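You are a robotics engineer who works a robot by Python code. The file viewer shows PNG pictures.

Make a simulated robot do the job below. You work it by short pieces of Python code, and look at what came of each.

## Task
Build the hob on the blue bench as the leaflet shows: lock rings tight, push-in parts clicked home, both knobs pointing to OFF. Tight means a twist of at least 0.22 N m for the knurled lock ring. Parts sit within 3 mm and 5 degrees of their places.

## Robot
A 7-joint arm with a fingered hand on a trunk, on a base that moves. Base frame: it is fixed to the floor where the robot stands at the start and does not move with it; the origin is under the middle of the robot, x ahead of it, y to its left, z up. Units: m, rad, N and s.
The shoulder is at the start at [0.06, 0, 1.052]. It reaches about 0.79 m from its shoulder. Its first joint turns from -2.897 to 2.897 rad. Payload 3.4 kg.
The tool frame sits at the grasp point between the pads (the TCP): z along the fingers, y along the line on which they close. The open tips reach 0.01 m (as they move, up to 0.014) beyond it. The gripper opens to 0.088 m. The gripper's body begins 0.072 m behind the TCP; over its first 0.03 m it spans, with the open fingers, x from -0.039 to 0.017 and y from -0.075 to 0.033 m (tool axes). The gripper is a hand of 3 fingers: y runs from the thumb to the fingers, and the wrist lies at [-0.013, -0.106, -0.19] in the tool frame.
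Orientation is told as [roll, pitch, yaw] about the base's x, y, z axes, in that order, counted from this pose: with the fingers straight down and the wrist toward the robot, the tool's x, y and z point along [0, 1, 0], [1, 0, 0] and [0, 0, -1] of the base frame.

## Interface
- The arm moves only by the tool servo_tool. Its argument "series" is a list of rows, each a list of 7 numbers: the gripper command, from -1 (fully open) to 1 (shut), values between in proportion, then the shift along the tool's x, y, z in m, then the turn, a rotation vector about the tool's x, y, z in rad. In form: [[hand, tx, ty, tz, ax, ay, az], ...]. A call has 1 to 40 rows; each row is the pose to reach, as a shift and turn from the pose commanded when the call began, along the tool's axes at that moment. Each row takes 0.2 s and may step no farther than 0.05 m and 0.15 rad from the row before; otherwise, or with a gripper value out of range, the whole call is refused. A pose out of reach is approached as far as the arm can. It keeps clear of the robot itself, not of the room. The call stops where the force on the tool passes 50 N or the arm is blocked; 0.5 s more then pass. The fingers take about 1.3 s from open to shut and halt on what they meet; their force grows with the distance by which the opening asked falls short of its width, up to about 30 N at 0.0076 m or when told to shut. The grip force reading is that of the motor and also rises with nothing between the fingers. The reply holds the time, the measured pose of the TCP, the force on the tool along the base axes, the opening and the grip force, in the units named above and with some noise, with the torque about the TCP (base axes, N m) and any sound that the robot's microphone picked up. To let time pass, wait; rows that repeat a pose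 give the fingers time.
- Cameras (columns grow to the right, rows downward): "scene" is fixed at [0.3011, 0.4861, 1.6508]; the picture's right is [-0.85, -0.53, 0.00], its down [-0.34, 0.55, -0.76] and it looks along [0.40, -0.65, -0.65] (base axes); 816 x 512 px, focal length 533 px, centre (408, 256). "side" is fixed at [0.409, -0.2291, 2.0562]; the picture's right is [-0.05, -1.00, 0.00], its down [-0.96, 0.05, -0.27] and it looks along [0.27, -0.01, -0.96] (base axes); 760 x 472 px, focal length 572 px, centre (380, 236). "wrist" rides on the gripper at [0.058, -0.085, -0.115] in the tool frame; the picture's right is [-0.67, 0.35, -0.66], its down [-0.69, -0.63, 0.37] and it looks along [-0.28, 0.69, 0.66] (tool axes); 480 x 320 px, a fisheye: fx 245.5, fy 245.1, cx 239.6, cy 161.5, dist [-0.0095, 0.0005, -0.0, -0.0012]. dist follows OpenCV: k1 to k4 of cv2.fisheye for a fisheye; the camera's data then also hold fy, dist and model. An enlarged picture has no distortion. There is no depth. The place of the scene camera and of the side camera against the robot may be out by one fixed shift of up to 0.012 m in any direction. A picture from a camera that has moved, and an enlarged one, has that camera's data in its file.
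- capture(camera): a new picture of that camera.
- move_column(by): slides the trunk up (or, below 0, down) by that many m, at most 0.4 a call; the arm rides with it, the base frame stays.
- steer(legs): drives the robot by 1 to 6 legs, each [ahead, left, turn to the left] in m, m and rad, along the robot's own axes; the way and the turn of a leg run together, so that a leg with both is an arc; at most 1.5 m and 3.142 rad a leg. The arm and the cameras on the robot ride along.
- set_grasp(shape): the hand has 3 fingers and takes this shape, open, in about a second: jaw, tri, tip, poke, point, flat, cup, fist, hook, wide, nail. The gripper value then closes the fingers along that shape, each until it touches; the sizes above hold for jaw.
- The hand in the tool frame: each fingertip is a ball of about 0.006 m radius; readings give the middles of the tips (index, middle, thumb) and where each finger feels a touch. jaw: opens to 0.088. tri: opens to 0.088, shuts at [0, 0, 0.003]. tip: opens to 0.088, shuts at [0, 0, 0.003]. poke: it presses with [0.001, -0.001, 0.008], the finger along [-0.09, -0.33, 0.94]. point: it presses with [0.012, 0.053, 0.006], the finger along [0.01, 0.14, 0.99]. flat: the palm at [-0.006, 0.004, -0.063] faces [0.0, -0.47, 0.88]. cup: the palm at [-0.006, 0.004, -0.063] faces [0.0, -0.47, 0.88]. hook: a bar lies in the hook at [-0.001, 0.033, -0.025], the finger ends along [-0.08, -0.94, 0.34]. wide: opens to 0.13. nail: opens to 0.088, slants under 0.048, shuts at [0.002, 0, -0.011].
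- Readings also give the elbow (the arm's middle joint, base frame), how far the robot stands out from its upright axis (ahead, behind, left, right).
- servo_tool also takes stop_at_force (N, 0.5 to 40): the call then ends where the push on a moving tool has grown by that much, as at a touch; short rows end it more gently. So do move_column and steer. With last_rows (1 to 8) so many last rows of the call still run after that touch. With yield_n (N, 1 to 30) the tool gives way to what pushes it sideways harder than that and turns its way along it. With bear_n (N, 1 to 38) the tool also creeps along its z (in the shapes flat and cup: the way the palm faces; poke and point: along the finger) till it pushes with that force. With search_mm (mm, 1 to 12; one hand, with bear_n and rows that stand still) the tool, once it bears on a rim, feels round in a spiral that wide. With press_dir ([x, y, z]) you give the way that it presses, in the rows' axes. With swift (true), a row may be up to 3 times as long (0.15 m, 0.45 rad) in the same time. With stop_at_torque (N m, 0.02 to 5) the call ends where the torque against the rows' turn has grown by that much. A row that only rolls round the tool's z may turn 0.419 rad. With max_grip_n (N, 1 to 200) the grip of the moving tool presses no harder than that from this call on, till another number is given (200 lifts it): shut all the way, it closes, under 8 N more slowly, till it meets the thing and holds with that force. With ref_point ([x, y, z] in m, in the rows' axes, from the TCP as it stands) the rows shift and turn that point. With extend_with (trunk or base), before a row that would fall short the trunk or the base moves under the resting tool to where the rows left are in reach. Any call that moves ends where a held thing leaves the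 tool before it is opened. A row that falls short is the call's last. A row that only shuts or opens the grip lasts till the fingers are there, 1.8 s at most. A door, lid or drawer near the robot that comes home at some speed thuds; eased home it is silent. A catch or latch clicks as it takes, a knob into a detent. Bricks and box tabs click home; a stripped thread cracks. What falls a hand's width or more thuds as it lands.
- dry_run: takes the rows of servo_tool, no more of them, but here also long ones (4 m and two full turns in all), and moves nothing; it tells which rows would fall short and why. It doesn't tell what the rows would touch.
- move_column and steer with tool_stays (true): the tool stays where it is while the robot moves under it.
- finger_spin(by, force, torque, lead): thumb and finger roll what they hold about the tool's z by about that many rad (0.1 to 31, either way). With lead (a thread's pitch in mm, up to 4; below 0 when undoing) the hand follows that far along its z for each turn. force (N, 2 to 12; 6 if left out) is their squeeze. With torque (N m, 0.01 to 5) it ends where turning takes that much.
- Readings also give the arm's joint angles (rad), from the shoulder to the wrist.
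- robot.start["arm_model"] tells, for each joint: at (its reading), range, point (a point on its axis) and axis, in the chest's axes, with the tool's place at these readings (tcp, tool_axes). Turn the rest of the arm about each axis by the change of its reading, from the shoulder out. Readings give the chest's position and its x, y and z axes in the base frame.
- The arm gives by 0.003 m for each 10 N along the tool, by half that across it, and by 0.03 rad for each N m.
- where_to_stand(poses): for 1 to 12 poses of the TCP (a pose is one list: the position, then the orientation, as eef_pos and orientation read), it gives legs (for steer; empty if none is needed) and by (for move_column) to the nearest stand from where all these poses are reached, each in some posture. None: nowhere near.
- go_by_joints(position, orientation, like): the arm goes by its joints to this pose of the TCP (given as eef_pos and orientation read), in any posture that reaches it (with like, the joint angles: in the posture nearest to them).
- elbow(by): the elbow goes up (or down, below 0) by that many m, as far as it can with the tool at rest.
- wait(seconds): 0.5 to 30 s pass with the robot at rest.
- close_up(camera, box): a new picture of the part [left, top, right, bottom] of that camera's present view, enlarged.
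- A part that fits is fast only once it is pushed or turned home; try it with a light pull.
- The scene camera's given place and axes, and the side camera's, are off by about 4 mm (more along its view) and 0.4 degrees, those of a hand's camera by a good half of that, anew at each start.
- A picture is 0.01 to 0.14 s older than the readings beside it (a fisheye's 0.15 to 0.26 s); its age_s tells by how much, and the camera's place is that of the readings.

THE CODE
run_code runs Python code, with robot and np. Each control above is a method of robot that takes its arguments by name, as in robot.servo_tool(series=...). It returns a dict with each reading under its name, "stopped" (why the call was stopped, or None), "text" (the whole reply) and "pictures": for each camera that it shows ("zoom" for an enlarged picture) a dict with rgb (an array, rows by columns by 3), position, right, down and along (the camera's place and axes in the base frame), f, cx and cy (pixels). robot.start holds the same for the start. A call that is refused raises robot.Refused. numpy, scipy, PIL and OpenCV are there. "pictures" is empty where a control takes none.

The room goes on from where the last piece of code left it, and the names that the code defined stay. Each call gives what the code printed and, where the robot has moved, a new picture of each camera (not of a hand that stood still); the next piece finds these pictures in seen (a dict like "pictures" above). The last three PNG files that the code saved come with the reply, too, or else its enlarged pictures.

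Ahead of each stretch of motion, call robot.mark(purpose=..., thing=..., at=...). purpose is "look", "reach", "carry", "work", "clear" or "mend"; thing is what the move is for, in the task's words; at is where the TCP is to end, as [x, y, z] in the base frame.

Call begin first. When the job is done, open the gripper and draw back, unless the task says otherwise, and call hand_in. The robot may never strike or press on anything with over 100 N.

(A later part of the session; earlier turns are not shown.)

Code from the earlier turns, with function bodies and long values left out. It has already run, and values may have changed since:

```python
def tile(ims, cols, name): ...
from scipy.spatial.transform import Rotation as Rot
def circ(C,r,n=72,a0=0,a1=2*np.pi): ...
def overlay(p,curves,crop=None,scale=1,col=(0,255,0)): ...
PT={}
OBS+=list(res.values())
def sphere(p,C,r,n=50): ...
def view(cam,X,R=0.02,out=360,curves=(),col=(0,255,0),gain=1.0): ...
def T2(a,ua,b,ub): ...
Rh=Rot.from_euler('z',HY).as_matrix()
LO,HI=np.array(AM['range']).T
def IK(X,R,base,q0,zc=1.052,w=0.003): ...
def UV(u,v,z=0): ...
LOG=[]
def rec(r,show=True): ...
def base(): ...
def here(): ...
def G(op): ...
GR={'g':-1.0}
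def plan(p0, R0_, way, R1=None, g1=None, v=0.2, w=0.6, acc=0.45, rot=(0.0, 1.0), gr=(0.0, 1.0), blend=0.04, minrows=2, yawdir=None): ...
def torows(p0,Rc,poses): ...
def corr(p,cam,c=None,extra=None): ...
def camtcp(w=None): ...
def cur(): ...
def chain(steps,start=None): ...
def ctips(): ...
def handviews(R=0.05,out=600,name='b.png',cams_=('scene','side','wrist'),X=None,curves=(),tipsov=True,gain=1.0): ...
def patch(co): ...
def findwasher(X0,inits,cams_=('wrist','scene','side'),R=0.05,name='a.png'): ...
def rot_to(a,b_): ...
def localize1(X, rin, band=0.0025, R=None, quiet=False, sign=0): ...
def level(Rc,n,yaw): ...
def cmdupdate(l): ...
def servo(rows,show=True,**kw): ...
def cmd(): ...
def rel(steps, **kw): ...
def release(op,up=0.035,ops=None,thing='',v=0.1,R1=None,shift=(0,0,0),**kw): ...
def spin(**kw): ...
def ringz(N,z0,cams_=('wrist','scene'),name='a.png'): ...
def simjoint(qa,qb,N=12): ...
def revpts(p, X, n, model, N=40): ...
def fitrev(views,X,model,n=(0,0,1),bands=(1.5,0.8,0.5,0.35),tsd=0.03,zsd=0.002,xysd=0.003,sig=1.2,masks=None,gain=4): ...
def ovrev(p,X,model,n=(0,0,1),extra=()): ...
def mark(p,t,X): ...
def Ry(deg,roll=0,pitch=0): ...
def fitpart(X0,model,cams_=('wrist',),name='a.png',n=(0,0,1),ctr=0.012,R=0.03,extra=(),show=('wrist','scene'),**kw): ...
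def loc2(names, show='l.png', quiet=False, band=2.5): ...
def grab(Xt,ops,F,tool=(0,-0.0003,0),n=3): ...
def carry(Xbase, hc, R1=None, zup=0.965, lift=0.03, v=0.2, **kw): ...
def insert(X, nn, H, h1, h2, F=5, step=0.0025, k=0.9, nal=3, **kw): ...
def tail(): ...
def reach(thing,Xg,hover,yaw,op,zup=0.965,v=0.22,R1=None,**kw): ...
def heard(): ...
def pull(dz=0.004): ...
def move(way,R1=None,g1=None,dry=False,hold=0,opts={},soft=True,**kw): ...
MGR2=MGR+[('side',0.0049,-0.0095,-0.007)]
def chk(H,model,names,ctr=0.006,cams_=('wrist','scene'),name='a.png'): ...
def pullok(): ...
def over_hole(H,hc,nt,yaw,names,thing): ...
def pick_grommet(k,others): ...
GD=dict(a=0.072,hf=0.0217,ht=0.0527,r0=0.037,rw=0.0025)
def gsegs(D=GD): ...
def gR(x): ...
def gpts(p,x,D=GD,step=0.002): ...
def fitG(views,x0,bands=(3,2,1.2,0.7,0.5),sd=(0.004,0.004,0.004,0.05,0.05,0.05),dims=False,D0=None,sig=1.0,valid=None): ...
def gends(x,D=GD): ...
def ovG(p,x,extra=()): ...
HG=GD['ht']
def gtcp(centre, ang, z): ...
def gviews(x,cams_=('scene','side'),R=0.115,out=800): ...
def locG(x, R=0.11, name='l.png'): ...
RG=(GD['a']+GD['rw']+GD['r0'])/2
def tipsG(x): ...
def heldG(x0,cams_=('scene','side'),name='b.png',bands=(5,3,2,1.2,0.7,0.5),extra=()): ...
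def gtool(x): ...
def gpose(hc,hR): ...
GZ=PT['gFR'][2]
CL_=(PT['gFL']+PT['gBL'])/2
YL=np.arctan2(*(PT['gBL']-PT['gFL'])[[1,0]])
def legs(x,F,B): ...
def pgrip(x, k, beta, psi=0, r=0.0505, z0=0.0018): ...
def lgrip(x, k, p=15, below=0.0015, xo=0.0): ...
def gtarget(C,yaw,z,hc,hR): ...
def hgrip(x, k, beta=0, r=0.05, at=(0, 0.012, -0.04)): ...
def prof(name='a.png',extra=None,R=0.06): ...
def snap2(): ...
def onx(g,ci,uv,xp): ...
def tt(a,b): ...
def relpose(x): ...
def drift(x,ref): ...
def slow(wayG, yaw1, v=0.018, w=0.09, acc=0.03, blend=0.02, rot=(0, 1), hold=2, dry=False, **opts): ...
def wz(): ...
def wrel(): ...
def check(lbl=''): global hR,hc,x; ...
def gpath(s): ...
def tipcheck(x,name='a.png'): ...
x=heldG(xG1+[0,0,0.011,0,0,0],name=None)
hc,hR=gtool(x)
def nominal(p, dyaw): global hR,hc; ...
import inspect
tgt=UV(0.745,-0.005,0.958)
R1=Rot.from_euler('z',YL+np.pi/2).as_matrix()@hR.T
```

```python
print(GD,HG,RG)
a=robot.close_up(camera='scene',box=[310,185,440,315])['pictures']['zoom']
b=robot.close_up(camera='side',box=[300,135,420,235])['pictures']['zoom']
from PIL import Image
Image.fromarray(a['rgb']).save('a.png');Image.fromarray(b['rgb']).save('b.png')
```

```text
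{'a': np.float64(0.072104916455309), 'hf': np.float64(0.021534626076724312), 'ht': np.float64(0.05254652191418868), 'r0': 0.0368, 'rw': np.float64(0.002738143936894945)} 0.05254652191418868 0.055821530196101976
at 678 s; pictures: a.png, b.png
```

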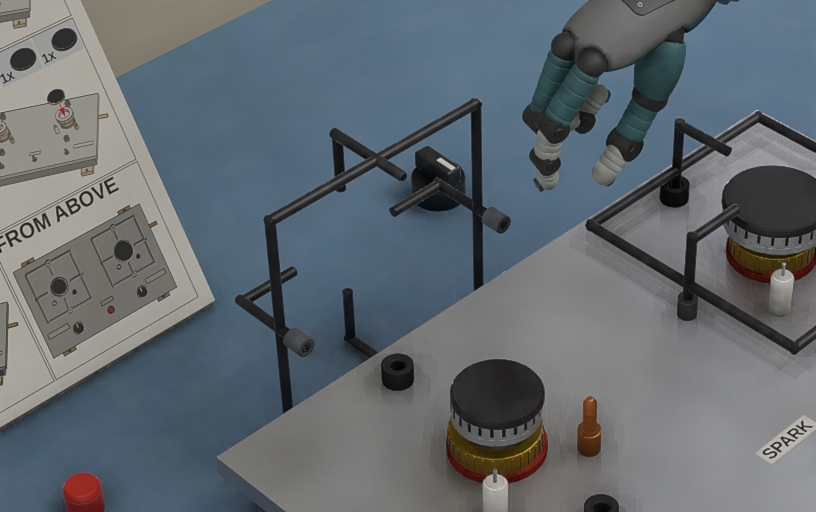

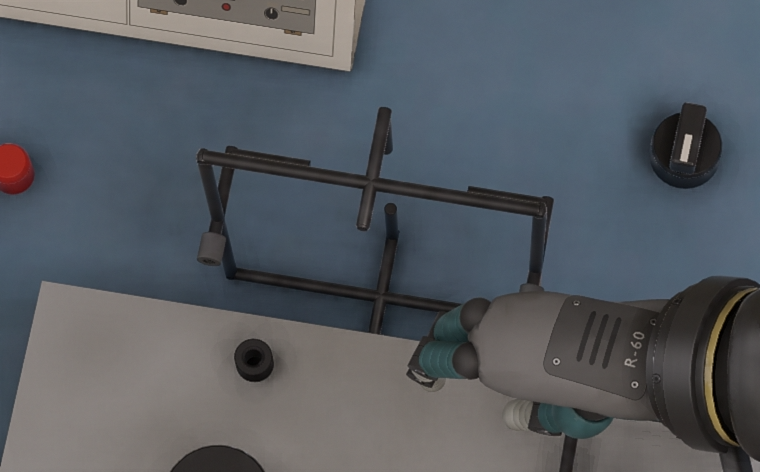

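```python
for i,r in enumerate(LOG):
    if 158<=i<=180:
        print(i,round(r['clock'],1),np.round(r['eef_pos'],3).tolist(),np.round(r['orientation'],2).tolist(),'F',r['force'],'T',r['wrist_torque'],'op',r['opening'],'ff',r['finger_force'],np.round(np.array(r['fingertips'])*1e3).astype(int).tolist(),(r.get('stopped') or '')[8:45])
print(LOG[-2]['text'])
```

```text
158 536.4 [0.704, -0.541, 0.903] [0.14, 1.0, -0.13] F [0.9, 0.2, 0.4] T [-0.01, 0.01, -0.02] op 0.0004 ff 1.2 [[5, 7, 3], [-9, 10, 2], [0, -2, 2]] in row 6: the held thing left the too
159 541.5 [0.684, -0.647, 0.953] [0.0, -0.26, 1.53] F [0.0, 0.4, 0.5] T [0.04, -0.02, 0.03] op 0.0606 ff 0.0 [[5, 37, 4], [-9, 35, 3], [0, -36, 3]] 
160 542.4 [0.684, -0.647, 0.953] [0.0, -0.26, 1.53] F [0.5, 1.3, -0.1] T [0.02, -0.02, -0.03] op 0.0817 ff 0.1 [[-1, 49, 2], [-8, -3, -38], [0, -50, 1]] 
161 544.6 [0.687, -0.646, 0.912] [-0.0, -0.27, 1.54] F [-0.4, 0.1, 0.3] T [0.02, 0.0, 0.01] op 0.0556 ff 0.0 [[0, 32, 2], [-7, -3, -40], [0, -34, 4]] 
162 545.9 [0.687, -0.649, 0.897] [-0.0, -0.27, 1.54] F [0.2, 0.0, -0.2] T [0.0, -0.02, 0.02] op 0.0449 ff 0.1 [[0, 28, 2], [-7, -3, -39], [0, -29, 3]] 
163 547.3 [0.686, -0.647, 0.896] [-0.0, -0.26, 1.54] F [-0.4, 0.0, -0.1] T [-0.1, 0.01, 0.01] op 0.0351 ff 7.5 [[0, 23, 2], [-8, -3, -45], [0, -25, 2]] 
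164 549.1 [0.688, -0.647, 0.909] [-0.0, -0.26, 1.55] F [0.2, -1.3, -2.5] T [-0.1, 0.02, 0.0] op 0.0351 ff 11.0 [[0, 23, 2], [-7, -2, -49], [0, -24, 2]] 
165 551.6 [0.688, -0.647, 0.909] [-0.0, -0.26, 1.55] F [0.1, 0.0, -2.7] T [-0.09, 0.03, 0.03] op 0.0351 ff 9.6 [[0, 23, 2], [-7, -2, -49], [0, -24, 2]] 
166 554.1 [0.688, -0.647, 0.909] [-0.0, -0.26, 1.55] F [-0.5, 0.8, -1.1] T [-0.1, -0.01, 0.02] op 0.0351 ff 10.2 [[0, 23, 2], [-7, -2, -49], [0, -24, 2]] 
167 556.0 [0.659, -0.638, 0.975] [-0.0, -0.26, 1.53] F [0.7, -0.2, 0.4] T [0.0, 0.06, 0.02] op 0.0236 ff 0.0 [[0, 20, 4], [-7, -3, -42], [-1, -20, 2]] in row 8: the held thing left the too
168 559.6 [0.634, -0.558, 0.941] [-0.0, 0.26, 0.32] F [0.2, -0.2, 0.0] T [0.01, 0.03, -0.01] op 0.0377 ff 0.0 [[-1, 25, 4], [-7, -3, -40], [0, -27, 3]] 
169 561.2 [0.634, -0.558, 0.941] [-0.0, 0.26, 0.32] F [-0.3, -0.4, 0.3] T [-0.01, -0.01, -0.03] op 0.0399 ff 0.1 [[6, 29, -13], [-8, 33, -8], [41, 40, -35]] 
170 562.5 [0.634, -0.558, 0.941] [-0.0, 0.26, 0.32] F [0.5, 0.1, -0.2] T [-0.02, -0.02, 0.05] op 0.0196 ff 0.1 [[6, 9, -28], [-9, 10, -24], [39, 42, -36]] 
171 564.4 [0.634, -0.558, 0.941] [-0.0, 0.26, 0.32] F [0.3, 0.2, 0.6] T [0.02, 0.05, 0.01] op 0.0001 ff 11.6 [[6, 3, -47], [-10, 2, -44], [36, 43, -36]] 
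172 566.2 [0.678, -0.619, 0.934] [0.21, 0.0, 0.32] F [-0.4, 0.3, -0.5] T [0.0, -0.01, 0.02] op 0.0399 ff 0.1 [[6, 27, -14], [-10, 30, -8], [41, 40, -34]] 
173 567.1 [0.678, -0.619, 0.934] [0.21, 0.0, 0.32] F [-0.4, 0.2, -0.7] T [-0.01, -0.02, 0.01] op 0.108 ff 0.1 [[4, 70, -13], [-9, 68, -10], [6, -66, -7]] 
174 567.9 [0.678, -0.619, 0.934] [0.21, 0.0, 0.32] F [0.9, -0.2, 0.2] T [0.02, -0.02, 0.02] op 0.1297 ff 0.1 [[5, 70, -12], [-9, 71, -11], [0, -72, -13]] 
175 568.8 [0.678, -0.619, 0.934] [0.21, 0.0, 0.32] F [0.0, -0.3, -0.3] T [0.0, 0.0, 0.0] op 0.0763 ff 0.1 [[-1, 49, 2], [-7, -2, -36], [1, -50, 2]] 
176 571.6 [0.678, -0.619, 0.934] [0.21, 0.0, 0.32] F [-0.4, -0.3, 0.3] T [0.0, 0.05, -0.04] op 0.0757 ff 0.0 [[-1, 49, 2], [-7, -3, -39], [0, -49, 1]] 
177 574.0 [0.619, -0.615, 0.914] [0.0, -0.14, 0.32] F [0.1, 0.6, 0.2] T [-0.03, 0.0, 0.01] op 0.0577 ff 0.1 [[0, 32, 4], [-7, -3, -39], [1, -34, 4]] 
178 575.7 [0.619, -0.616, 0.899] [0.0, -0.14, 0.32] F [1.3, 0.1, 0.9] T [0.02, 0.01, 0.0] op 0.049 ff 0.0 [[0, 30, 4], [-7, -3, -41], [0, -30, 3]] 
179 577.2 [0.62, -0.617, 0.898] [0.0, -0.14, 0.32] F [-1.1, 0.6, 0.0] T [-0.02, 0.07, -0.03] op 0.0349 ff 7.2 [[0, 23, 3], [-7, -3, -45], [0, -24, 2]] 
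180 578.4 [0.62, -0.616, 0.899] [0.0, -0.14, 0.32] F [-0.6, -0.3, 0.1] T [0.01, -0.03, -0.05] op 0.0248 ff 0.1 [[0, 20, 3], [-7, -3, -42], [0, -20, 2]] in row 4: the held thing left the too
clock: 672.9
eef_pos: [0.7601, -0.2993, 1.0033]
orientation: [-0.006, -0.348, 1.059]
force: [0.1, 0.8, -2.0]
wrist_torque: [-0.07, 0.07, -0.02]
opening: 0.0356
finger_force: 7.4
shape: tip
fingertips: [[-0.0003, 0.0234, 0.0035], [-0.0071, -0.002, -0.0488], [-0.0001, -0.0249, 0.0023]]
touch: [[-0.0006, 0.021, 0.002], -, [-0.0013, -0.0201, 0.0042]]
joint angles: [1.004, 1.066, 1.714, 1.503, -0.372, 0.988, -0.866]
elbow: [0.3933, -0.523, 1.081]
joints allow a turn about the tool's z of: [3.142, -1.047]
trunk travel left (down, up): [-0.424, 0.166]
robot x, y, heading: [0.2271, -0.3156, -0.217]
stands out: [0.548, 0.272, 0.28, 0.28]
chest position: [0.2259, -0.3145, 0.9505]
chest axes: [[0.9766, -0.2151, 0.0], [0.2151, 0.9766, -0.0003], [0.0001, 0.0003, 1.0]]
at 678 s; pictures: none, as the robot has not moved
```

```python
for i,r in enumerate(LOG):
    if 148<=i<=158:
        print(i,round(r['clock'],1),np.round(r['eef_pos'],3).tolist(),np.round(r['orientation'],2).tolist(),'F',r['force'],'T',r['wrist_torque'],'op',r['opening'],'ff',r['finger_force'],np.round(np.array(r['fingertips'])*1e3).astype(int).tolist(),r.get('touch'),r.get('shape'),(r.get('stopped') or '')[8:45])
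for i in range(169,176): print(i,LOG[i].get('shape'),LOG[i]['fingertips'],LOG[i].get('touch'))
```

```text
148 513.7 [0.754, -0.749, 0.903] [0.0, -0.0, -0.14] F [-0.2, 0.3, -0.6] T [-0.04, 0.0, -0.03] op 0.0334 ff 12.8 [[0, 23, 2], [-8, -3, -46], [0, -24, 2]] [[0.0001, 0.0188, 0.0025], None, [0.0004, -0.0197, 0.0019]] tip 
149 515.2 [0.754, -0.749, 0.92] [0.0, -0.0, -0.14] F [-0.6, -0.3, -1.7] T [0.04, 0.09, -0.01] op 0.033 ff 12.6 [[-1, 23, 4], [-7, -2, -49], [0, -23, 2]] [[-0.0001, 0.0188, 0.0031], None, [-0.0009, -0.0192, 0.0035]] tip 
150 516.4 [0.754, -0.749, 0.92] [0.0, -0.0, -0.14] F [-0.4, -0.5, -2.9] T [0.03, 0.07, 0.0] op 0.033 ff 13.2 [[-1, 23, 4], [-7, -2, -49], [0, -23, 2]] [[-0.0006, 0.0198, 0.0035], None, [-0.001, -0.0182, 0.0027]] tip 
151 519.5 [0.667, -0.515, 1.036] [0.01, -0.08, -0.25] F [0.5, -0.9, -0.1] T [0.01, 0.07, 0.0] op 0.0237 ff 0.0 [[0, 19, 4], [-7, -4, -40], [0, -20, 3]] None tip in row 14: the held thing left the to
152 521.9 [0.634, -0.572, 0.917] [0.0, 0.08, -0.14] F [-0.5, -0.5, -0.2] T [0.01, 0.0, 0.01] op 0.0537 ff 0.1 [[0, 33, 4], [-7, -4, -40], [0, -34, 4]] None tip 
153 523.1 [0.634, -0.571, 0.901] [0.0, 0.08, -0.14] F [-0.8, 0.2, 1.4] T [-0.02, -0.01, 0.0] op 0.0454 ff 0.1 [[0, 29, 3], [-8, -3, -40], [0, -29, 3]] None tip 
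154 524.8 [0.633, -0.571, 0.901] [0.0, 0.08, -0.14] F [-0.3, 0.2, 0.1] T [0.01, -0.01, -0.01] op 0.0196 ff 0.0 [[0, 16, 3], [-7, -3, -41], [1, -18, 3]] None tip in row 3: the held thing left the too
155 527.1 [0.634, -0.571, 1.049] [0.0, 0.08, -0.14] F [0.2, -0.2, 0.9] T [-0.03, 0.01, 0.05] op 0.021 ff 0.0 [[-1, 17, 4], [-7, -2, -41], [1, -18, 3]] None tip 
156 528.0 [0.633, -0.571, 1.05] [0.0, 0.08, -0.14] F [0.7, -0.2, 0.0] T [0.01, 0.01, 0.02] op 0.0784 ff 0.0 [[4, 46, 3], [-10, 43, 4], [0, -49, 1]] None jaw 
157 533.6 [0.722, -0.547, 0.915] [0.14, 1.0, -0.13] F [0.7, 0.3, -0.9] T [0.01, -0.03, -0.03] op 0.0286 ff 0.1 [[5, 20, 3], [-9, 20, 2], [0, -21, 1]] None jaw 
158 536.4 [0.704, -0.541, 0.903] [0.14, 1.0, -0.13] F [0.9, 0.2, 0.4] T [-0.01, 0.01, -0.02] op 0.0004 ff 1.2 [[5, 7, 3], [-9, 10, 2], [0, -2, 2]] [None, None, [-0.0022, -0.003, 0.0076]] jaw in row 6: the held thing left the too
169 hook [[0.0064, 0.0288, -0.0129], [-0.0084, 0.0331, -0.008], [0.0407, 0.0405, -0.0353]] None
170 hook [[0.0057, 0.0086, -0.0281], [-0.0086, 0.0104, -0.0236], [0.0388, 0.0421, -0.0356]] None
171 hook [[0.0062, 0.0027, -0.0469], [-0.0101, 0.0024, -0.0439], [0.036, 0.0428, -0.0356]] None
172 hook [[0.0063, 0.0272, -0.0141], [-0.0097, 0.0301, -0.0081], [0.0409, 0.04, -0.0342]] None
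173 wide [[0.0045, 0.0701, -0.0128], [-0.0092, 0.0684, -0.0099], [0.0057, -0.0656, -0.007]] None
174 wide [[0.0047, 0.0704, -0.0121], [-0.009, 0.0706, -0.011], [-0.0004, -0.0715, -0.013]] None
175 tip [[-0.0006, 0.0493, 0.0018], [-0.0066, -0.0017, -0.0364], [0.0007, -0.0501, 0.0021]] None
at 678 s; pictures: none, as the robot has not moved
```

```python
A_=corr(a,'scene');B_=corr(b,'side')
pts={'TL':((269,221),(203,156)),'TR':((477,103),(543,205)),'corner':((335,133),(384,112)),'cross':((372,161),(371,183))}
Q={k:T2(A_,v[0],B_,v[1]) for k,v in pts.items()}
for k,v in Q.items(): print(k,np.round(Rh.T@v[0],4),v[1])
ey=Q['TL'][0]-Q['TR'][0];ey[2]=0;ey/=np.linalg.norm(ey);ez=np.cross(ey,[0,0,1]);yaw=np.arctan2(ez[1],ez[0])
x0=np.r_[Q['cross'][0]-ez*GD['hf']-[0,0,GD['a']],yaw,ey[:2]*np.pi/2]
def hviews(x,cams_=('scene','side'),R=0.115,out=800): return [view(c,x[:3]+gR(x)@[0,0,0.027],R,out,gain=1.3) for c in cams_]
def hfit(x0,cams_=('scene','side'),name='b.png',bands=(4,3,2,1.2,0.7,0.5),extra=(),sd=(0.005,0.005,0.005,0.08,0.1,0.1)):
    vs=hviews(x0,cams_);y,q_=fitG(vs,x0,bands=bands,sd=sd)
    if name: tile([ovG(p,y,extra) for p in vs],len(vs),name)
    Rg=Rh.T@gR(y);f=lambda v:np.round(Rh.T@(y[:3]+gR(y)@np.array(v)),4)
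    print('q',round(q_,2),'tip angle from level',round(np.degrees(np.arctan2(-Rg[2,0],Rg[2,2])),1),'side bar dir (uvz)',Rg[:,1].round(3))
    print(' held corner',f([-GD['a'],0,GD['ht']]),'low foot',f([GD['a'],0,0]),'high foot',f([-GD['a'],0,0]));return y
xS=hfit(x0)
for k in ('gFL','gBL','gFR','gBR'): print(k,np.round(Rh.T@PT[k],4))
print({k:np.round(Rh.T@v,4).tolist() for k,v in PT.items()})
```

```text
TL [0.8626 0.0361 0.9969] 0.16
TR [ 0.8636 -0.1095  0.996 ] 1.02
corner [ 0.8943 -0.036   0.9979] 0.02
cross [ 0.8635 -0.0353  0.9955] 0.97
q 0.82 tip angle from level 89.7 side bar dir (uvz) [ 0.004  1.    -0.001]
 held corner [ 0.8928 -0.0362  0.9973] low foot [ 0.8409 -0.036   0.8528] high foot [ 0.8402 -0.036   0.997 ]
gFL [0.658  0.0093 0.9096]
gBL [0.8021 0.0089 0.9096]
gFR [ 0.6574 -0.2069  0.9096]
gBR [ 0.8016 -0.2074  0.9097]
{'capL': [0.8235, 0.2512, 0.8775], 'capS': [0.8261, 0.323, 0.8775], 'crL': [0.7457, 0.2231, 0.8786], 'crS': [0.7459, 0.3232, 0.8786], 'eL': [0.6971, 0.0422, 0.9097], 'eR': [0.6965, -0.174, 0.9096], 'g1': [0.6159, 0.3466, 0.8768], 'g2': [0.6158, 0.2965, 0.8768], 'g3': [0.6156, 0.2465, 0.8768], 'g4': [0.6155, 0.1965, 0.8768], 'gBL': [0.8021, 0.0089, 0.9096], 'gBR': [0.8016, -0.2074, 0.9097], 'gFL': [0.658, 0.0093, 0.9096], 'gFR': [0.6574, -0.2069, 0.9096], 'nL': [0.7299, 0.0091, 0.9336], 'nR': [0.7294, -0.2071, 0.9336], 'pL': [0.697, -0.0239, 0.9097], 'pR': [0.6964, -0.2401, 0.9096], 'r1': [0.6161, -0.478, 0.8604], 'r2': [1.0762, -0.1129, 0.8604], 'w1': [0.7645, -0.5975, 0.8543], 'w2': [1.0993, -0.5891, 0.8543], 'sL': [0.6016, 0.0097, 0.9269], 'sM': [0.6018, -0.0983, 0.9264], 'sR': [0.6018, -0.206, 0.9265], 'e1': [0.6708, 0.3463, 0.8976], 'e2': [0.6708, 0.2963, 0.8976], 'p1': [0.6706, 0.2463, 0.9017], 'p2': [0.6705, 0.1964, 0.9016], 'G2BL':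 [1.0172, -0.4921, 0.873], 'G2topB': [1.0225, -0.5645, 0.9041], 'w2b': [1.1101, -0.6456, 0.8543], 'he1': [0.671, 0.3465, 0.8656], 'he2': [0.6709, 0.2964, 0.8656], 'hp1': [0.6707, 0.2463, 0.8656], 'hp2': [0.6706, 0.1963, 0.8656], 'hg2': [0.6158, 0.2965, 0.8656], 'hg3': [0.6156, 0.2465, 0.8656], 'hg4': [0.6155, 0.1965, 0.8656], 'hcrS': [0.7461, 0.3232, 0.8657], 'hcrL': [0.7458, 0.2231, 0.8657]}
at 678 s; pictures: b.png
```

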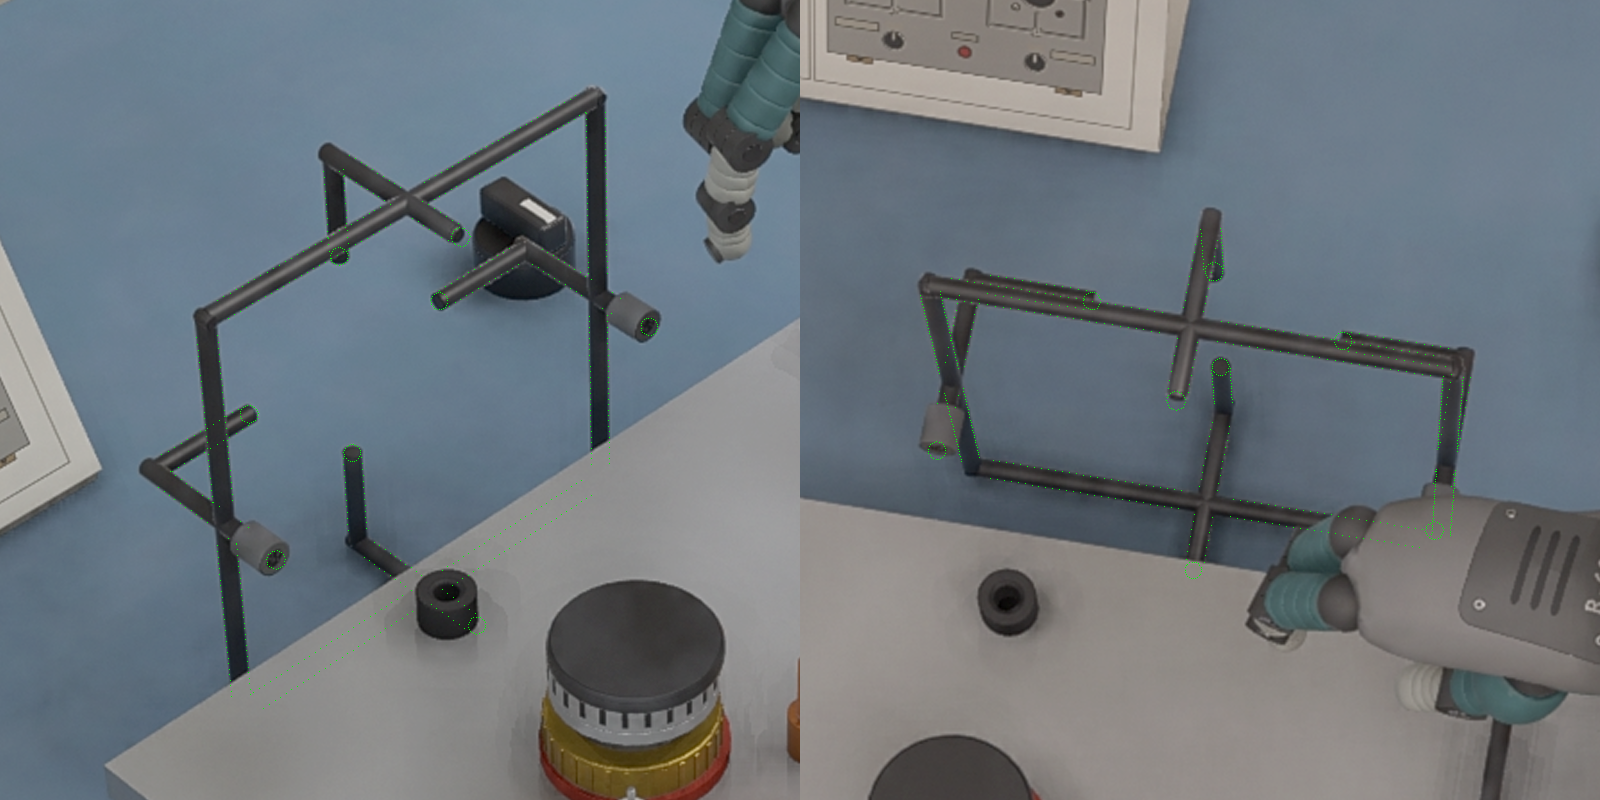

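```python
print([(i,r.get('shape'),r['opening'],r['finger_force'],np.round(np.array(r['fingertips'])*1e3,1).tolist(),None if r.get('touch') is None else [None if t is None else np.round(np.array(t)*1e3,1).tolist() for t in r['touch']]) for i,r in enumerate(LOG) if r['opening']<0.006][:30])
print([i for i,r in enumerate(LOG) if r.get('pictures')][:5], type(OBS), len(OBS))
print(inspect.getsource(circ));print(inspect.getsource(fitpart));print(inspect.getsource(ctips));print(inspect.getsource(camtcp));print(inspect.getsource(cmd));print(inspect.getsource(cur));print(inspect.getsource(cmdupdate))
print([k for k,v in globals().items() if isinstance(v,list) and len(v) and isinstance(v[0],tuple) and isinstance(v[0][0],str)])
Rg=gR(xS);F=xS[:3]+Rg@[-GD['a'],0,0];ims=[]
for c in ('scene','side'):
    p=view(c,F,0.012,500,gain=1.6);ims.append(overlay(p,[circ(F+Rg[:,2]*h,0.00275,n=Rg[:,2]) if 'n' in inspect.signature(circ).parameters and False else F+Rg[:,2]*h+0.00275*(np.cos(np.linspace(0,6.28,40))[:,None]*Rg[:,0]+np.sin(np.linspace(0,6.28,40))[:,None]*Rg[:,1]) for h in (0.002,)]))
for c in ('scene','side'):
    X=PT['gBL'];p=view(c,X+[0,0,0.005],0.012,500,gain=1.8);ims.append(overlay(p,[circ(X+[0,0,0.009],0.007),circ(X+[0,0,0.009],0.0033),circ(X,0.007)]))
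tile(ims,2,'a.png')
```

```text
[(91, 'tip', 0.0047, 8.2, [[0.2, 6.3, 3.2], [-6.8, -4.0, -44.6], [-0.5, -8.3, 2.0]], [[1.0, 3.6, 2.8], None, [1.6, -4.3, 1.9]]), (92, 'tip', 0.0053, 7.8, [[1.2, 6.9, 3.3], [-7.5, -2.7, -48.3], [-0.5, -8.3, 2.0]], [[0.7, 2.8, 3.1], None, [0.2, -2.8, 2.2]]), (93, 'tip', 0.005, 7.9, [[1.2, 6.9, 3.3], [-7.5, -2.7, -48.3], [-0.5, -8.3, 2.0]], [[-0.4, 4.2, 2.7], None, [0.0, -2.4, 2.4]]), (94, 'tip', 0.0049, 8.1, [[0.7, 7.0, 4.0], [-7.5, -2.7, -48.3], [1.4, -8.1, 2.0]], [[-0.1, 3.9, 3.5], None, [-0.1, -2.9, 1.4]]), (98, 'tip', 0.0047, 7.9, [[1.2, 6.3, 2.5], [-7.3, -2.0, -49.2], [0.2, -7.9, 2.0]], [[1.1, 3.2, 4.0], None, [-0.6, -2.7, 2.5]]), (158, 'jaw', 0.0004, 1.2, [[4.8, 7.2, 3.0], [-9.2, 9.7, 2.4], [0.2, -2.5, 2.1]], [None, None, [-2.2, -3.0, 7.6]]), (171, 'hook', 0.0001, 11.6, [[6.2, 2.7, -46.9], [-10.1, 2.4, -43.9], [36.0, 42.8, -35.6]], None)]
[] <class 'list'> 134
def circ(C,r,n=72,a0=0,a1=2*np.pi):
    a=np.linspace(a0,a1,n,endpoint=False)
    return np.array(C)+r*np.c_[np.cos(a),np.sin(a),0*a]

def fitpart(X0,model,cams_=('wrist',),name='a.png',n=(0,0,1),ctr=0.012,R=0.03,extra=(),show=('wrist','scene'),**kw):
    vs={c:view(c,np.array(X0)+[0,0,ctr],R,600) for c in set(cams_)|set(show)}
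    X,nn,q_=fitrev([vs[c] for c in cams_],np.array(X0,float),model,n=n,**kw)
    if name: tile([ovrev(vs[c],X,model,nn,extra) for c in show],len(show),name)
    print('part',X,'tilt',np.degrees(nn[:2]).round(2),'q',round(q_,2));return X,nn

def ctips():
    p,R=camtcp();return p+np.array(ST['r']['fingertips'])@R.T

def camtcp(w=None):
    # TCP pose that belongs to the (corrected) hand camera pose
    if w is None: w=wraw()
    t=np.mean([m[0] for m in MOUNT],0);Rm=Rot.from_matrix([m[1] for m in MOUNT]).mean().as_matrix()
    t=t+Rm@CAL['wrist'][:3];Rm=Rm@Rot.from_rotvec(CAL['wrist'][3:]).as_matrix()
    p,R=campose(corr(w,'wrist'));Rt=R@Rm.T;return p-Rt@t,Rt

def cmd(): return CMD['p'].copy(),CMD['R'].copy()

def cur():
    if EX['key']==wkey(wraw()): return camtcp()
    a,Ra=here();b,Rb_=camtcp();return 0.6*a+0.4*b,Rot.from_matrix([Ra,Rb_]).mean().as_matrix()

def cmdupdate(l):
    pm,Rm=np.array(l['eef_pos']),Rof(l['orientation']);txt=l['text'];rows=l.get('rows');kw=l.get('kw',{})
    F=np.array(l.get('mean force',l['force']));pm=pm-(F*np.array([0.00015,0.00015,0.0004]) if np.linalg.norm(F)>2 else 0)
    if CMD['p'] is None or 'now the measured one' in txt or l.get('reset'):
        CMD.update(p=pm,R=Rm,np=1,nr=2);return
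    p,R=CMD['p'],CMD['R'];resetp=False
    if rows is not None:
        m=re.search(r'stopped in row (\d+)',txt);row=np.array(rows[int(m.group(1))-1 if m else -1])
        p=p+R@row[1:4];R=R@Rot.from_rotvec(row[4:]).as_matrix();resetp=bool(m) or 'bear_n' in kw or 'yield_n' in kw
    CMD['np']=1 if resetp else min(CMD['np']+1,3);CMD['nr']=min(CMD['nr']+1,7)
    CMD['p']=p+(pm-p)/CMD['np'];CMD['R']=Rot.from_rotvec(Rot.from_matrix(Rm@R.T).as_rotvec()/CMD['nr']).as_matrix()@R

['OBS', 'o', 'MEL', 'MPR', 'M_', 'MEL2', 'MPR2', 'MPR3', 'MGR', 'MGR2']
at 678 s; pictures: a.png
```

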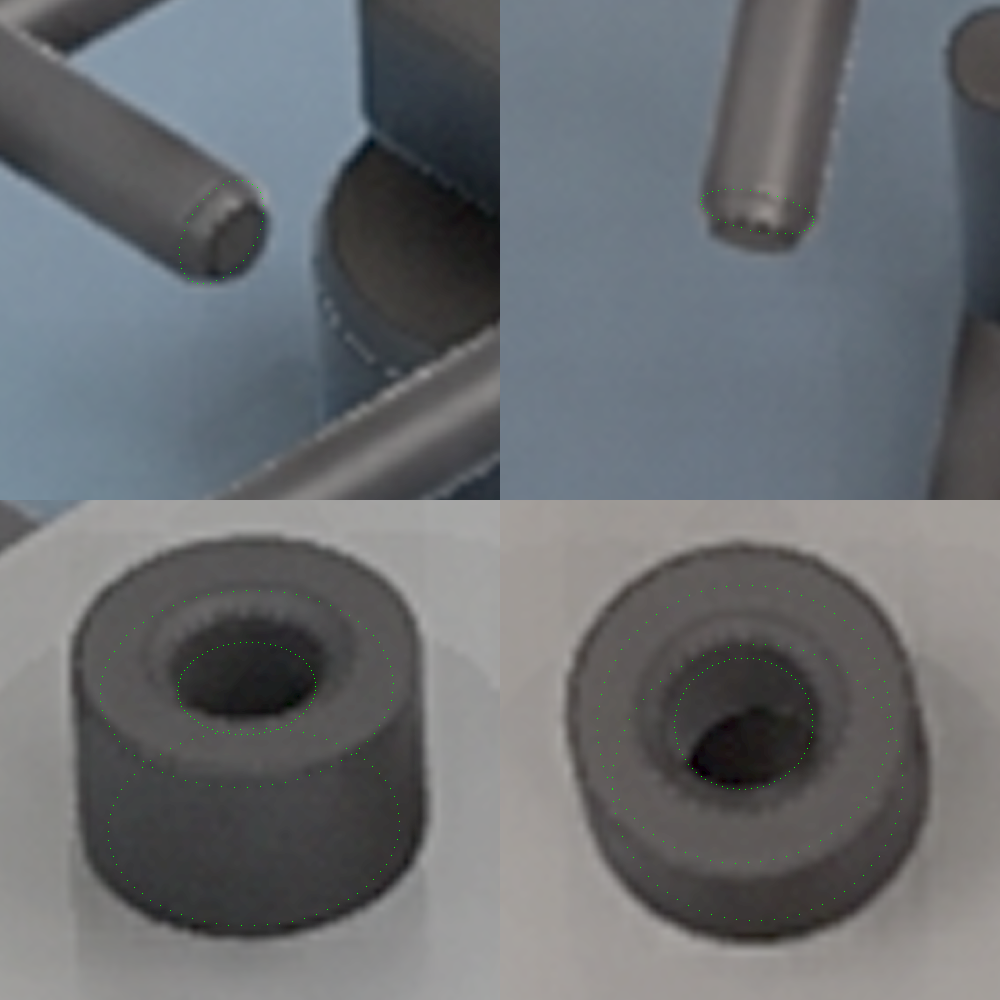

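```python
print(MGR2)
LEAN=15
RH_=Ry(90,roll=-LEAN);print((Rh.T@RH_).round(3))
def tcpof(T,R): return np.array(T)-R@np.array([0,-0.0005,0.003])
def Tof(B,phi,du=0.008,dz=0.010):
    # fingertip centre for the low leg's end at B and the support tipped by phi (deg) from level
    c,s=np.cos(np.radians(phi)),np.sin(np.radians(phi));ex=Rh@[c,0,-s];ez=Rh@[s,0,c]
    return np.array(B)+(-2*GD['a']+dz)*ex+(GD['ht']-0.001-du)*ez
Bg=PT['gBL']+[0,0,0.012]
q=np.array(LOG[-1]['joint angles']) if 'joint angles' in LOG[-1] else None
print([k for k in LOG[-1].keys()])
bs=base();print(bs)
tests=[UV(0.8843,-0.0362,0.9833),UV(0.8843,-0.0362,1.075),Tof(Bg+[0,0,0.012],75)]+[Tof(Bg,p) for p in (75,60,45,30,15,5)]+[Tof(PT['gBL'],0)]
p0,Rc=cmd()
rows=torows(p0,Rc,[(tcpof(T,RH_),RH_,GR['g']) for T in tests])
print(robot.dry_run(series=rows)['text'].split('\nfingertips')[0])
q=np.array([1.004, 1.066, 1.714, 1.503, -0.372, 0.988, -0.866])
for T in tests:
    q,e1,e2=IK(tcpof(T,RH_),RH_,bs,q,0.95);print(np.round(Rh.T@T,4),q.round(2),round(e1*1e3,1),round(e2,3))
print(LO,HI)
```

```text
[('side', 0.0085, 0.001, 0.01), ('front', 0.0085, 0.0002), ('back', 0.0084, 0.011), ('side', 0.0049, -0.0095, -0.007)]
[[-0.966  0.     0.259]
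 [ 0.     1.    -0.   ]
 [-0.259 -0.    -0.966]]
['stopped', 'text', 'clock', 'eef_pos', 'orientation', 'force', 'wrist_torque', 'opening', 'finger_force', 'shape', 'fingertips', 'joint angles', 'elbow', "joints allow a turn about the tool's z of", 'trunk travel left (down, up)', 'robot x, y, heading', 'stands out', 'chest position', 'chest axes', 'stopped in row 20', 'wpose', 'rows', 'kw']
[ 0.2271 -0.3156 -0.217 ]
would fall short: row 2, 3, 4, 5, 6, 7, 8, 9, 10 (row 2: the arm is stretched; short by 0.047 m and 0.0 rad; another posture of the arm reaches the last pose; with extend_with the robot looks for a place from which the rows are in reach)
[ 0.8843 -0.0362  0.9833] [ 0.2   1.06  1.43  0.74 -0.69  1.3  -1.09] 0.0 0.0
[ 0.8843 -0.0362  1.075 ] [-0.08  0.98  1.35  0.24 -0.7   1.54 -1.16] 11.5 0.062
[0.8094 0.0089 1.0745] [ 0.18  0.83  1.45  0.83 -0.6   1.36 -0.89] 0.0 0.0
[0.8094 0.0089 1.0625] [ 0.23  0.83  1.46  0.9  -0.59  1.31 -0.88] 0.0 0.0
[0.7727 0.0089 1.0596] [ 0.42  0.76  1.57  1.17 -0.55  1.21 -0.8 ] 0.0 0.0
[0.738  0.0089 1.0473] [ 0.59  0.71  1.68  1.4  -0.52  1.11 -0.74] 0.0 0.0
[0.7077 0.0089 1.0265] [ 0.74  0.7   1.79  1.61 -0.51  1.01 -0.68] 0.0 0.0
[0.6837 0.0089 0.9984] [ 0.85  0.7   1.86  1.78 -0.53  0.91 -0.63] 0.0 0.0
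[0.6722 0.0089 0.9767] [ 0.89  0.7   1.87  1.88 -0.55  0.84 -0.6 ] 0.0 0.0
[0.6679 0.0089 0.9532] [ 0.91  0.7   1.85  1.96 -0.57  0.76 -0.59] 0.0 0.0
[-2.8623 -1.4661 -2.5656  0.0349 -2.8623 -2.0071 -3.002 ] [2.8623 2.0595 2.5656 2.5656 2.8623 2.0071 3.002 ]
at 678 s; pictures: scene, wrist, side
```

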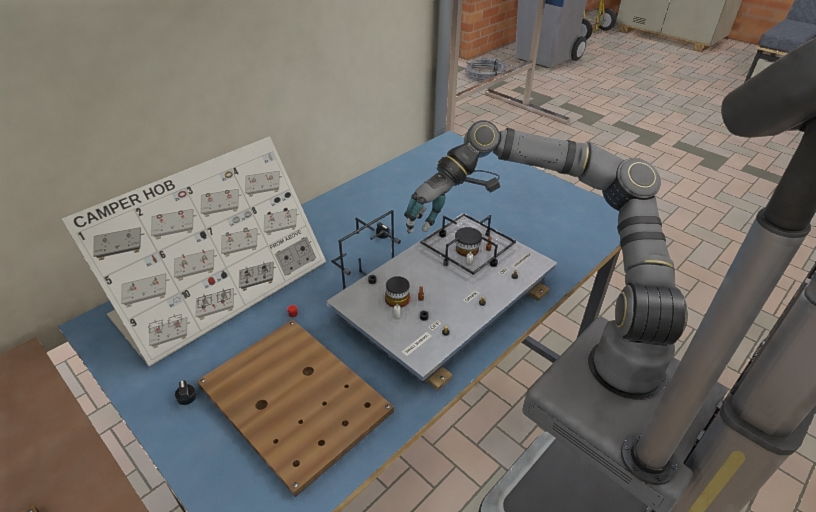

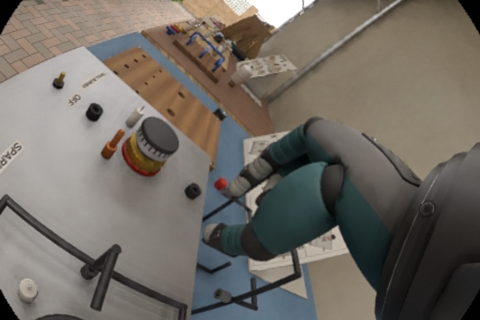

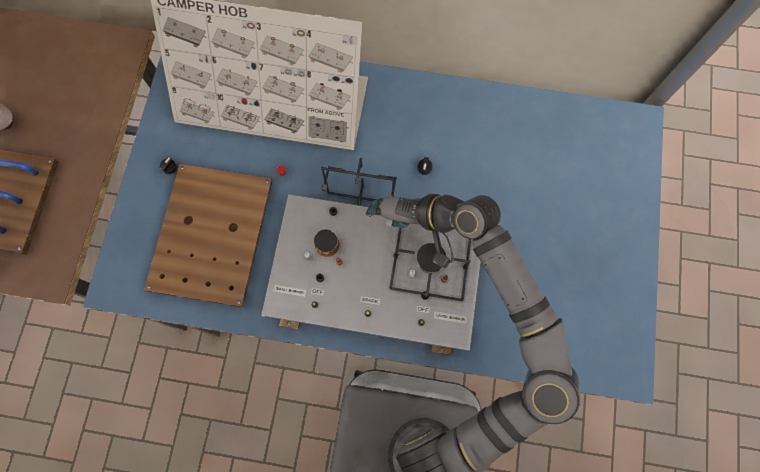

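```python
for lean,zc in ((15,1.09),(20,1.05),(20,1.09),(25,1.03)):
    R_=Ry(90,roll=-lean);q=np.array([1.004, 1.066, 1.714, 1.503, -0.372, 0.988, -0.866]);out=[]
    for T in tests:
        q,e1,e2=IK(tcpof(T,R_),R_,bs,q,zc);W=tcpof(T,R_)+R_@[-0.013,-0.106,-0.19];Sh=np.array([bs[0]+0.06*np.cos(bs[2]),bs[1]+0.06*np.sin(bs[2]),zc]);out.append((round(q[3],2),round(np.linalg.norm(W-Sh),3)))
    print(lean,zc,[(float(a_),float(b_)) for a_,b_ in out],q.round(2))
print(LOG[-1]['trunk travel left (down, up)'],LOG[-1]['chest position'])
```

```text
15 1.09 [(1.15, 0.518), (0.95, 0.541), (1.38, 0.486), (1.41, 0.482), (1.6, 0.449), (1.78, 0.415), (1.94, 0.382), (2.07, 0.353), (2.14, 0.338), (2.17, 0.33)] [ 0.69  0.72  1.41  2.17 -0.79  0.34 -0.51]
20 1.05 [(1.21, 0.51), (0.97, 0.539), (1.38, 0.486), (1.41, 0.481), (1.6, 0.449), (1.78, 0.415), (1.94, 0.382), (2.08, 0.352), (2.15, 0.335), (2.2, 0.324)] [ 0.83  0.63  1.59  2.2  -0.76  0.36 -0.5 ]
20 1.09 [(1.27, 0.502), (1.1, 0.524), (1.48, 0.47), (1.5, 0.466), (1.69, 0.433), (1.86, 0.399), (2.01, 0.367), (2.14, 0.338), (2.2, 0.323), (2.24, 0.315)] [ 0.69  0.59  1.39  2.24 -0.81  0.22 -0.47]
25 1.03 [(1.3, 0.499), (1.05, 0.531), (1.42, 0.479), (1.46, 0.474), (1.64, 0.443), (1.81, 0.41), (1.97, 0.376), (2.11, 0.345), (2.19, 0.327), (2.24, 0.315)] [ 0.93  0.55  1.71  2.24 -0.77  0.33 -0.48]
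[-0.424, 0.166] [0.2258, -0.3145, 0.9503]
at 678 s; pictures: none, as the robot has not moved
```

```python
LEAN=20;RH_=Ry(90,roll=-LEAN)
Cs=xS[:3]+gR(xS)@[-GD['a'],0,GD['ht']]
Tg=Cs+Rh@[-0.0085,0,-0.0135];Xg=tcpof(Tg,RH_)
mark('mend','pan support',Xg)
rec(robot.move_column(by=0.09));LOG[-1]['reset']=True;cmdupdate(LOG[-1])
Xh=Xg-RH_[:,2]*0.028
r=move([Xg-RH_[:,2]*0.065,Xh],RH_,G(0.028),v=0.12,rot=(0,0.8),blend=0.03,hold=2)
def ringcheck(x,name='a.png',R=0.03):
    T_=ctips();pc,Rc=cur();Rg=gR(x);C=x[:3]+Rg@[-GD['a'],0,GD['ht']]
    print('tips from corner (along arm, sideways, along post) mm',np.round((T_[[0,2]]-C)@Rg*1e3,1).tolist())
    tile([ovG(view(c,C+Rg@[0.006,0,-0.008],R,520,gain=1.4),x,[sphere(view(c,C+Rg@[0.006,0,-0.008],R,520),t,0.006,60) for t in T_[[0,2]]]) for c in ('scene','side','wrist')],3,name)
locG(xS,name=None);ringcheck(xS,R=0.04);print('want',np.round((Xh+RH_[:,2]*0.003-Cs)@gR(xS)*1e3,1))
```

```text
clock: 679.9 | eef_pos: [0.7377, -0.259, 1.0943] | orientation: [0.0, -0.352, 1.189] | force: [-0.5, 0.4, 0.2] | wrist_torque: [-0.02, 0.01, -0.02] | opening: 0.0253 | finger_force: 0.1 | fingertips: [[0.0001, 0.0194, 0.0025], [-0.0071, -0.0025, -0.0397], [-0.0002, -0.0202, 0.0039]]
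clock: 682.4 | eef_pos: [0.8446, -0.219, 1.0127] | orientation: [-0.349, -0.004, 1.358] | force: [0.2, 0.4, -0.4] | mean force: [-0.39, 0.04, 0.15] | wrist_torque: [0.02, 0.01, -0.05] | opening: 0.0253 | finger_force: 0.1 | fingertips: [[0.0001, 0.0194, 0.0025], [-0.0071, -0.0025, -0.0397], [-0.0002, -0.0202, 0.0039]] | joints allow a turn about the tool's z of: [1.047, -0.524]
support fit q 0.81 corr [-0.52 -1.27 -0.65 -1.06  1.33 -2.26]
tips from corner (along arm, sideways, along post) mm [[-13.0, 21.2, -20.2], [-11.7, -18.4, -19.2]]
want [-12.9   0.4 -18. ]
at 682 s; pictures: scene, wrist, side, a.png
```

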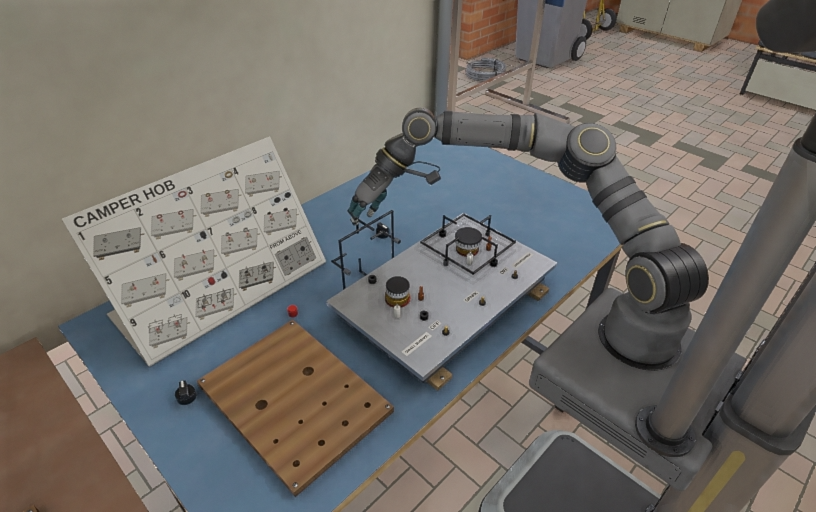

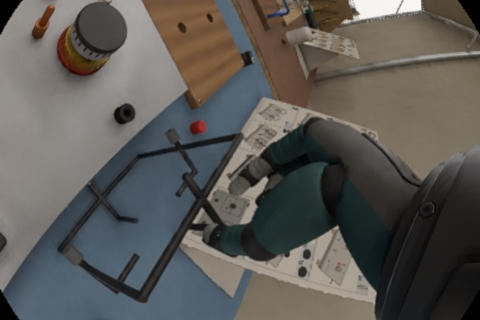

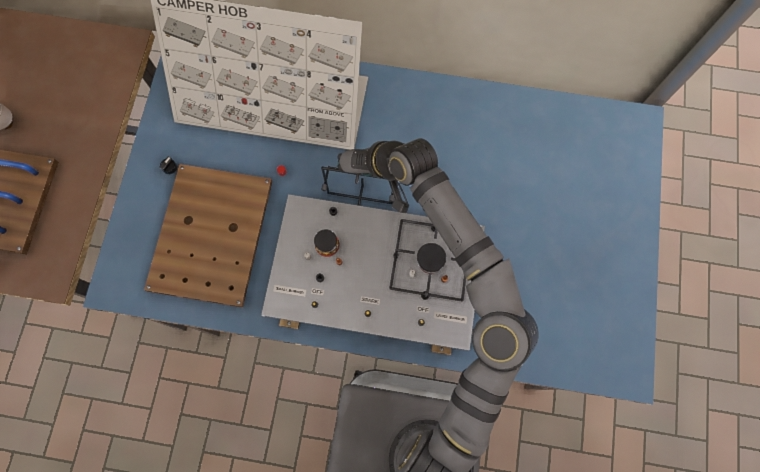

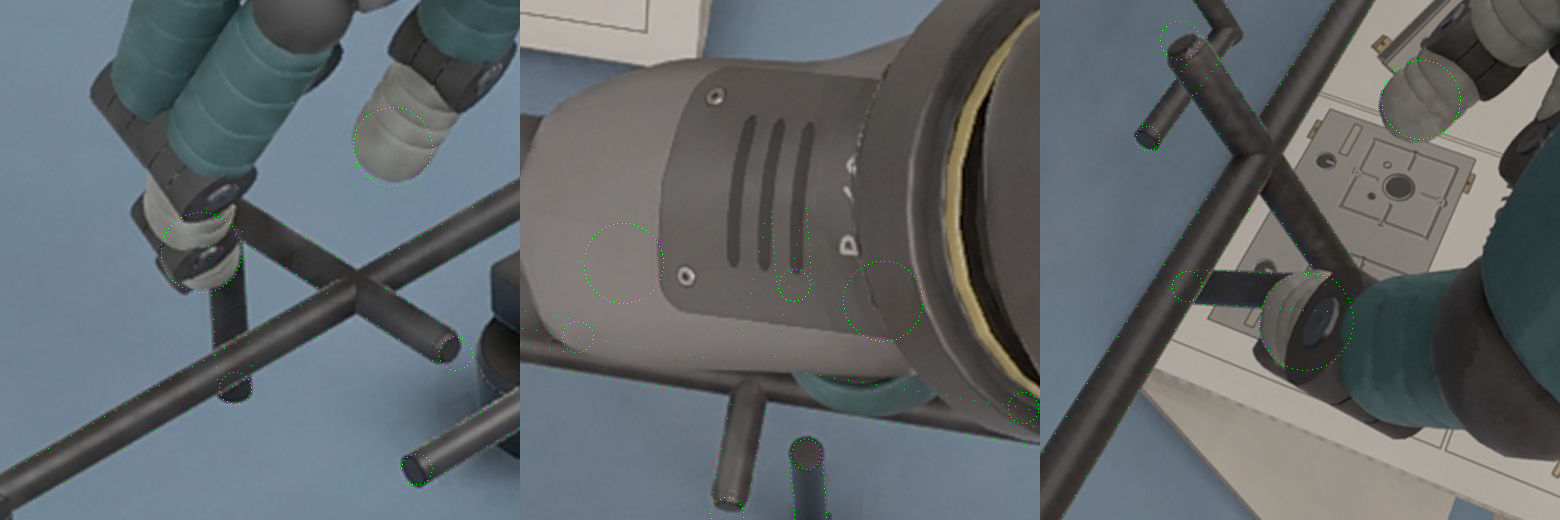

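```python
p0,Rc=cmd()
d=RH_[:,2]*0.0275+Rh@[0.0013,-0.0013,0]
poses=plan(p0,Rc,[p0+d],None,G(0.016),v=0.04,gr=(0.2,1.0))
poses+=[(p0+d,Rc,G(0.016)),(p0+d,Rc,G(0.010)),(p0+d,Rc,G(0.005)),(p0+d,Rc,1.0),(p0+d,Rc,1.0)]
GR['g']=1.0
r=servo(torows(p0,Rc,poses),max_grip_n=14)
print(LOG[-1].get('touch'))
xS2=hfit(xS,cams_=('scene',),name=None,sd=(0.002,0.002,0.001,0.02,0.02,0.02))
locG(xS2,name=None);ringcheck(xS2,R=0.025)
```

```text
clock: 686.7 | eef_pos: [0.8573, -0.2246, 0.9864] | orientation: [-0.349, -0.004, 1.358] | force: [0.6, -0.2, 1.3] | mean force: [0.05, -0.03, -0.11] | wrist_torque: [0.0, 0.01, 0.01] | opening: 0.0001 | finger_force: 12.3 | fingertips: [[0.002, 0.0019, 0.0022], [-0.0072, -0.0033, -0.0458], [-0.0006, -0.0045, 0.001]] | touch: [[0.0025, 0.0031, -0.0112], -, -] | joints allow a turn about the tool's z of: [0.873, -0.524]
[[0.0025, 0.0031, -0.0112], None, None]
q 0.89 tip angle from level 90.0 side bar dir (uvz) [ 0.01  1.   -0.  ]
 held corner [ 0.894  -0.0376  0.9963] low foot [ 0.8416 -0.0371  0.8521] high foot [ 0.8415 -0.0371  0.9963]
support fit q 0.79 corr [-0.65  0.06  1.38 -0.12 -0.33 -1.83]
tips from corner (along arm, sideways, along post) mm [[12.9, 2.8, -10.2], [10.9, -3.6, -8.1]]
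at 687 s; pictures: scene, wrist, side, a.png
```

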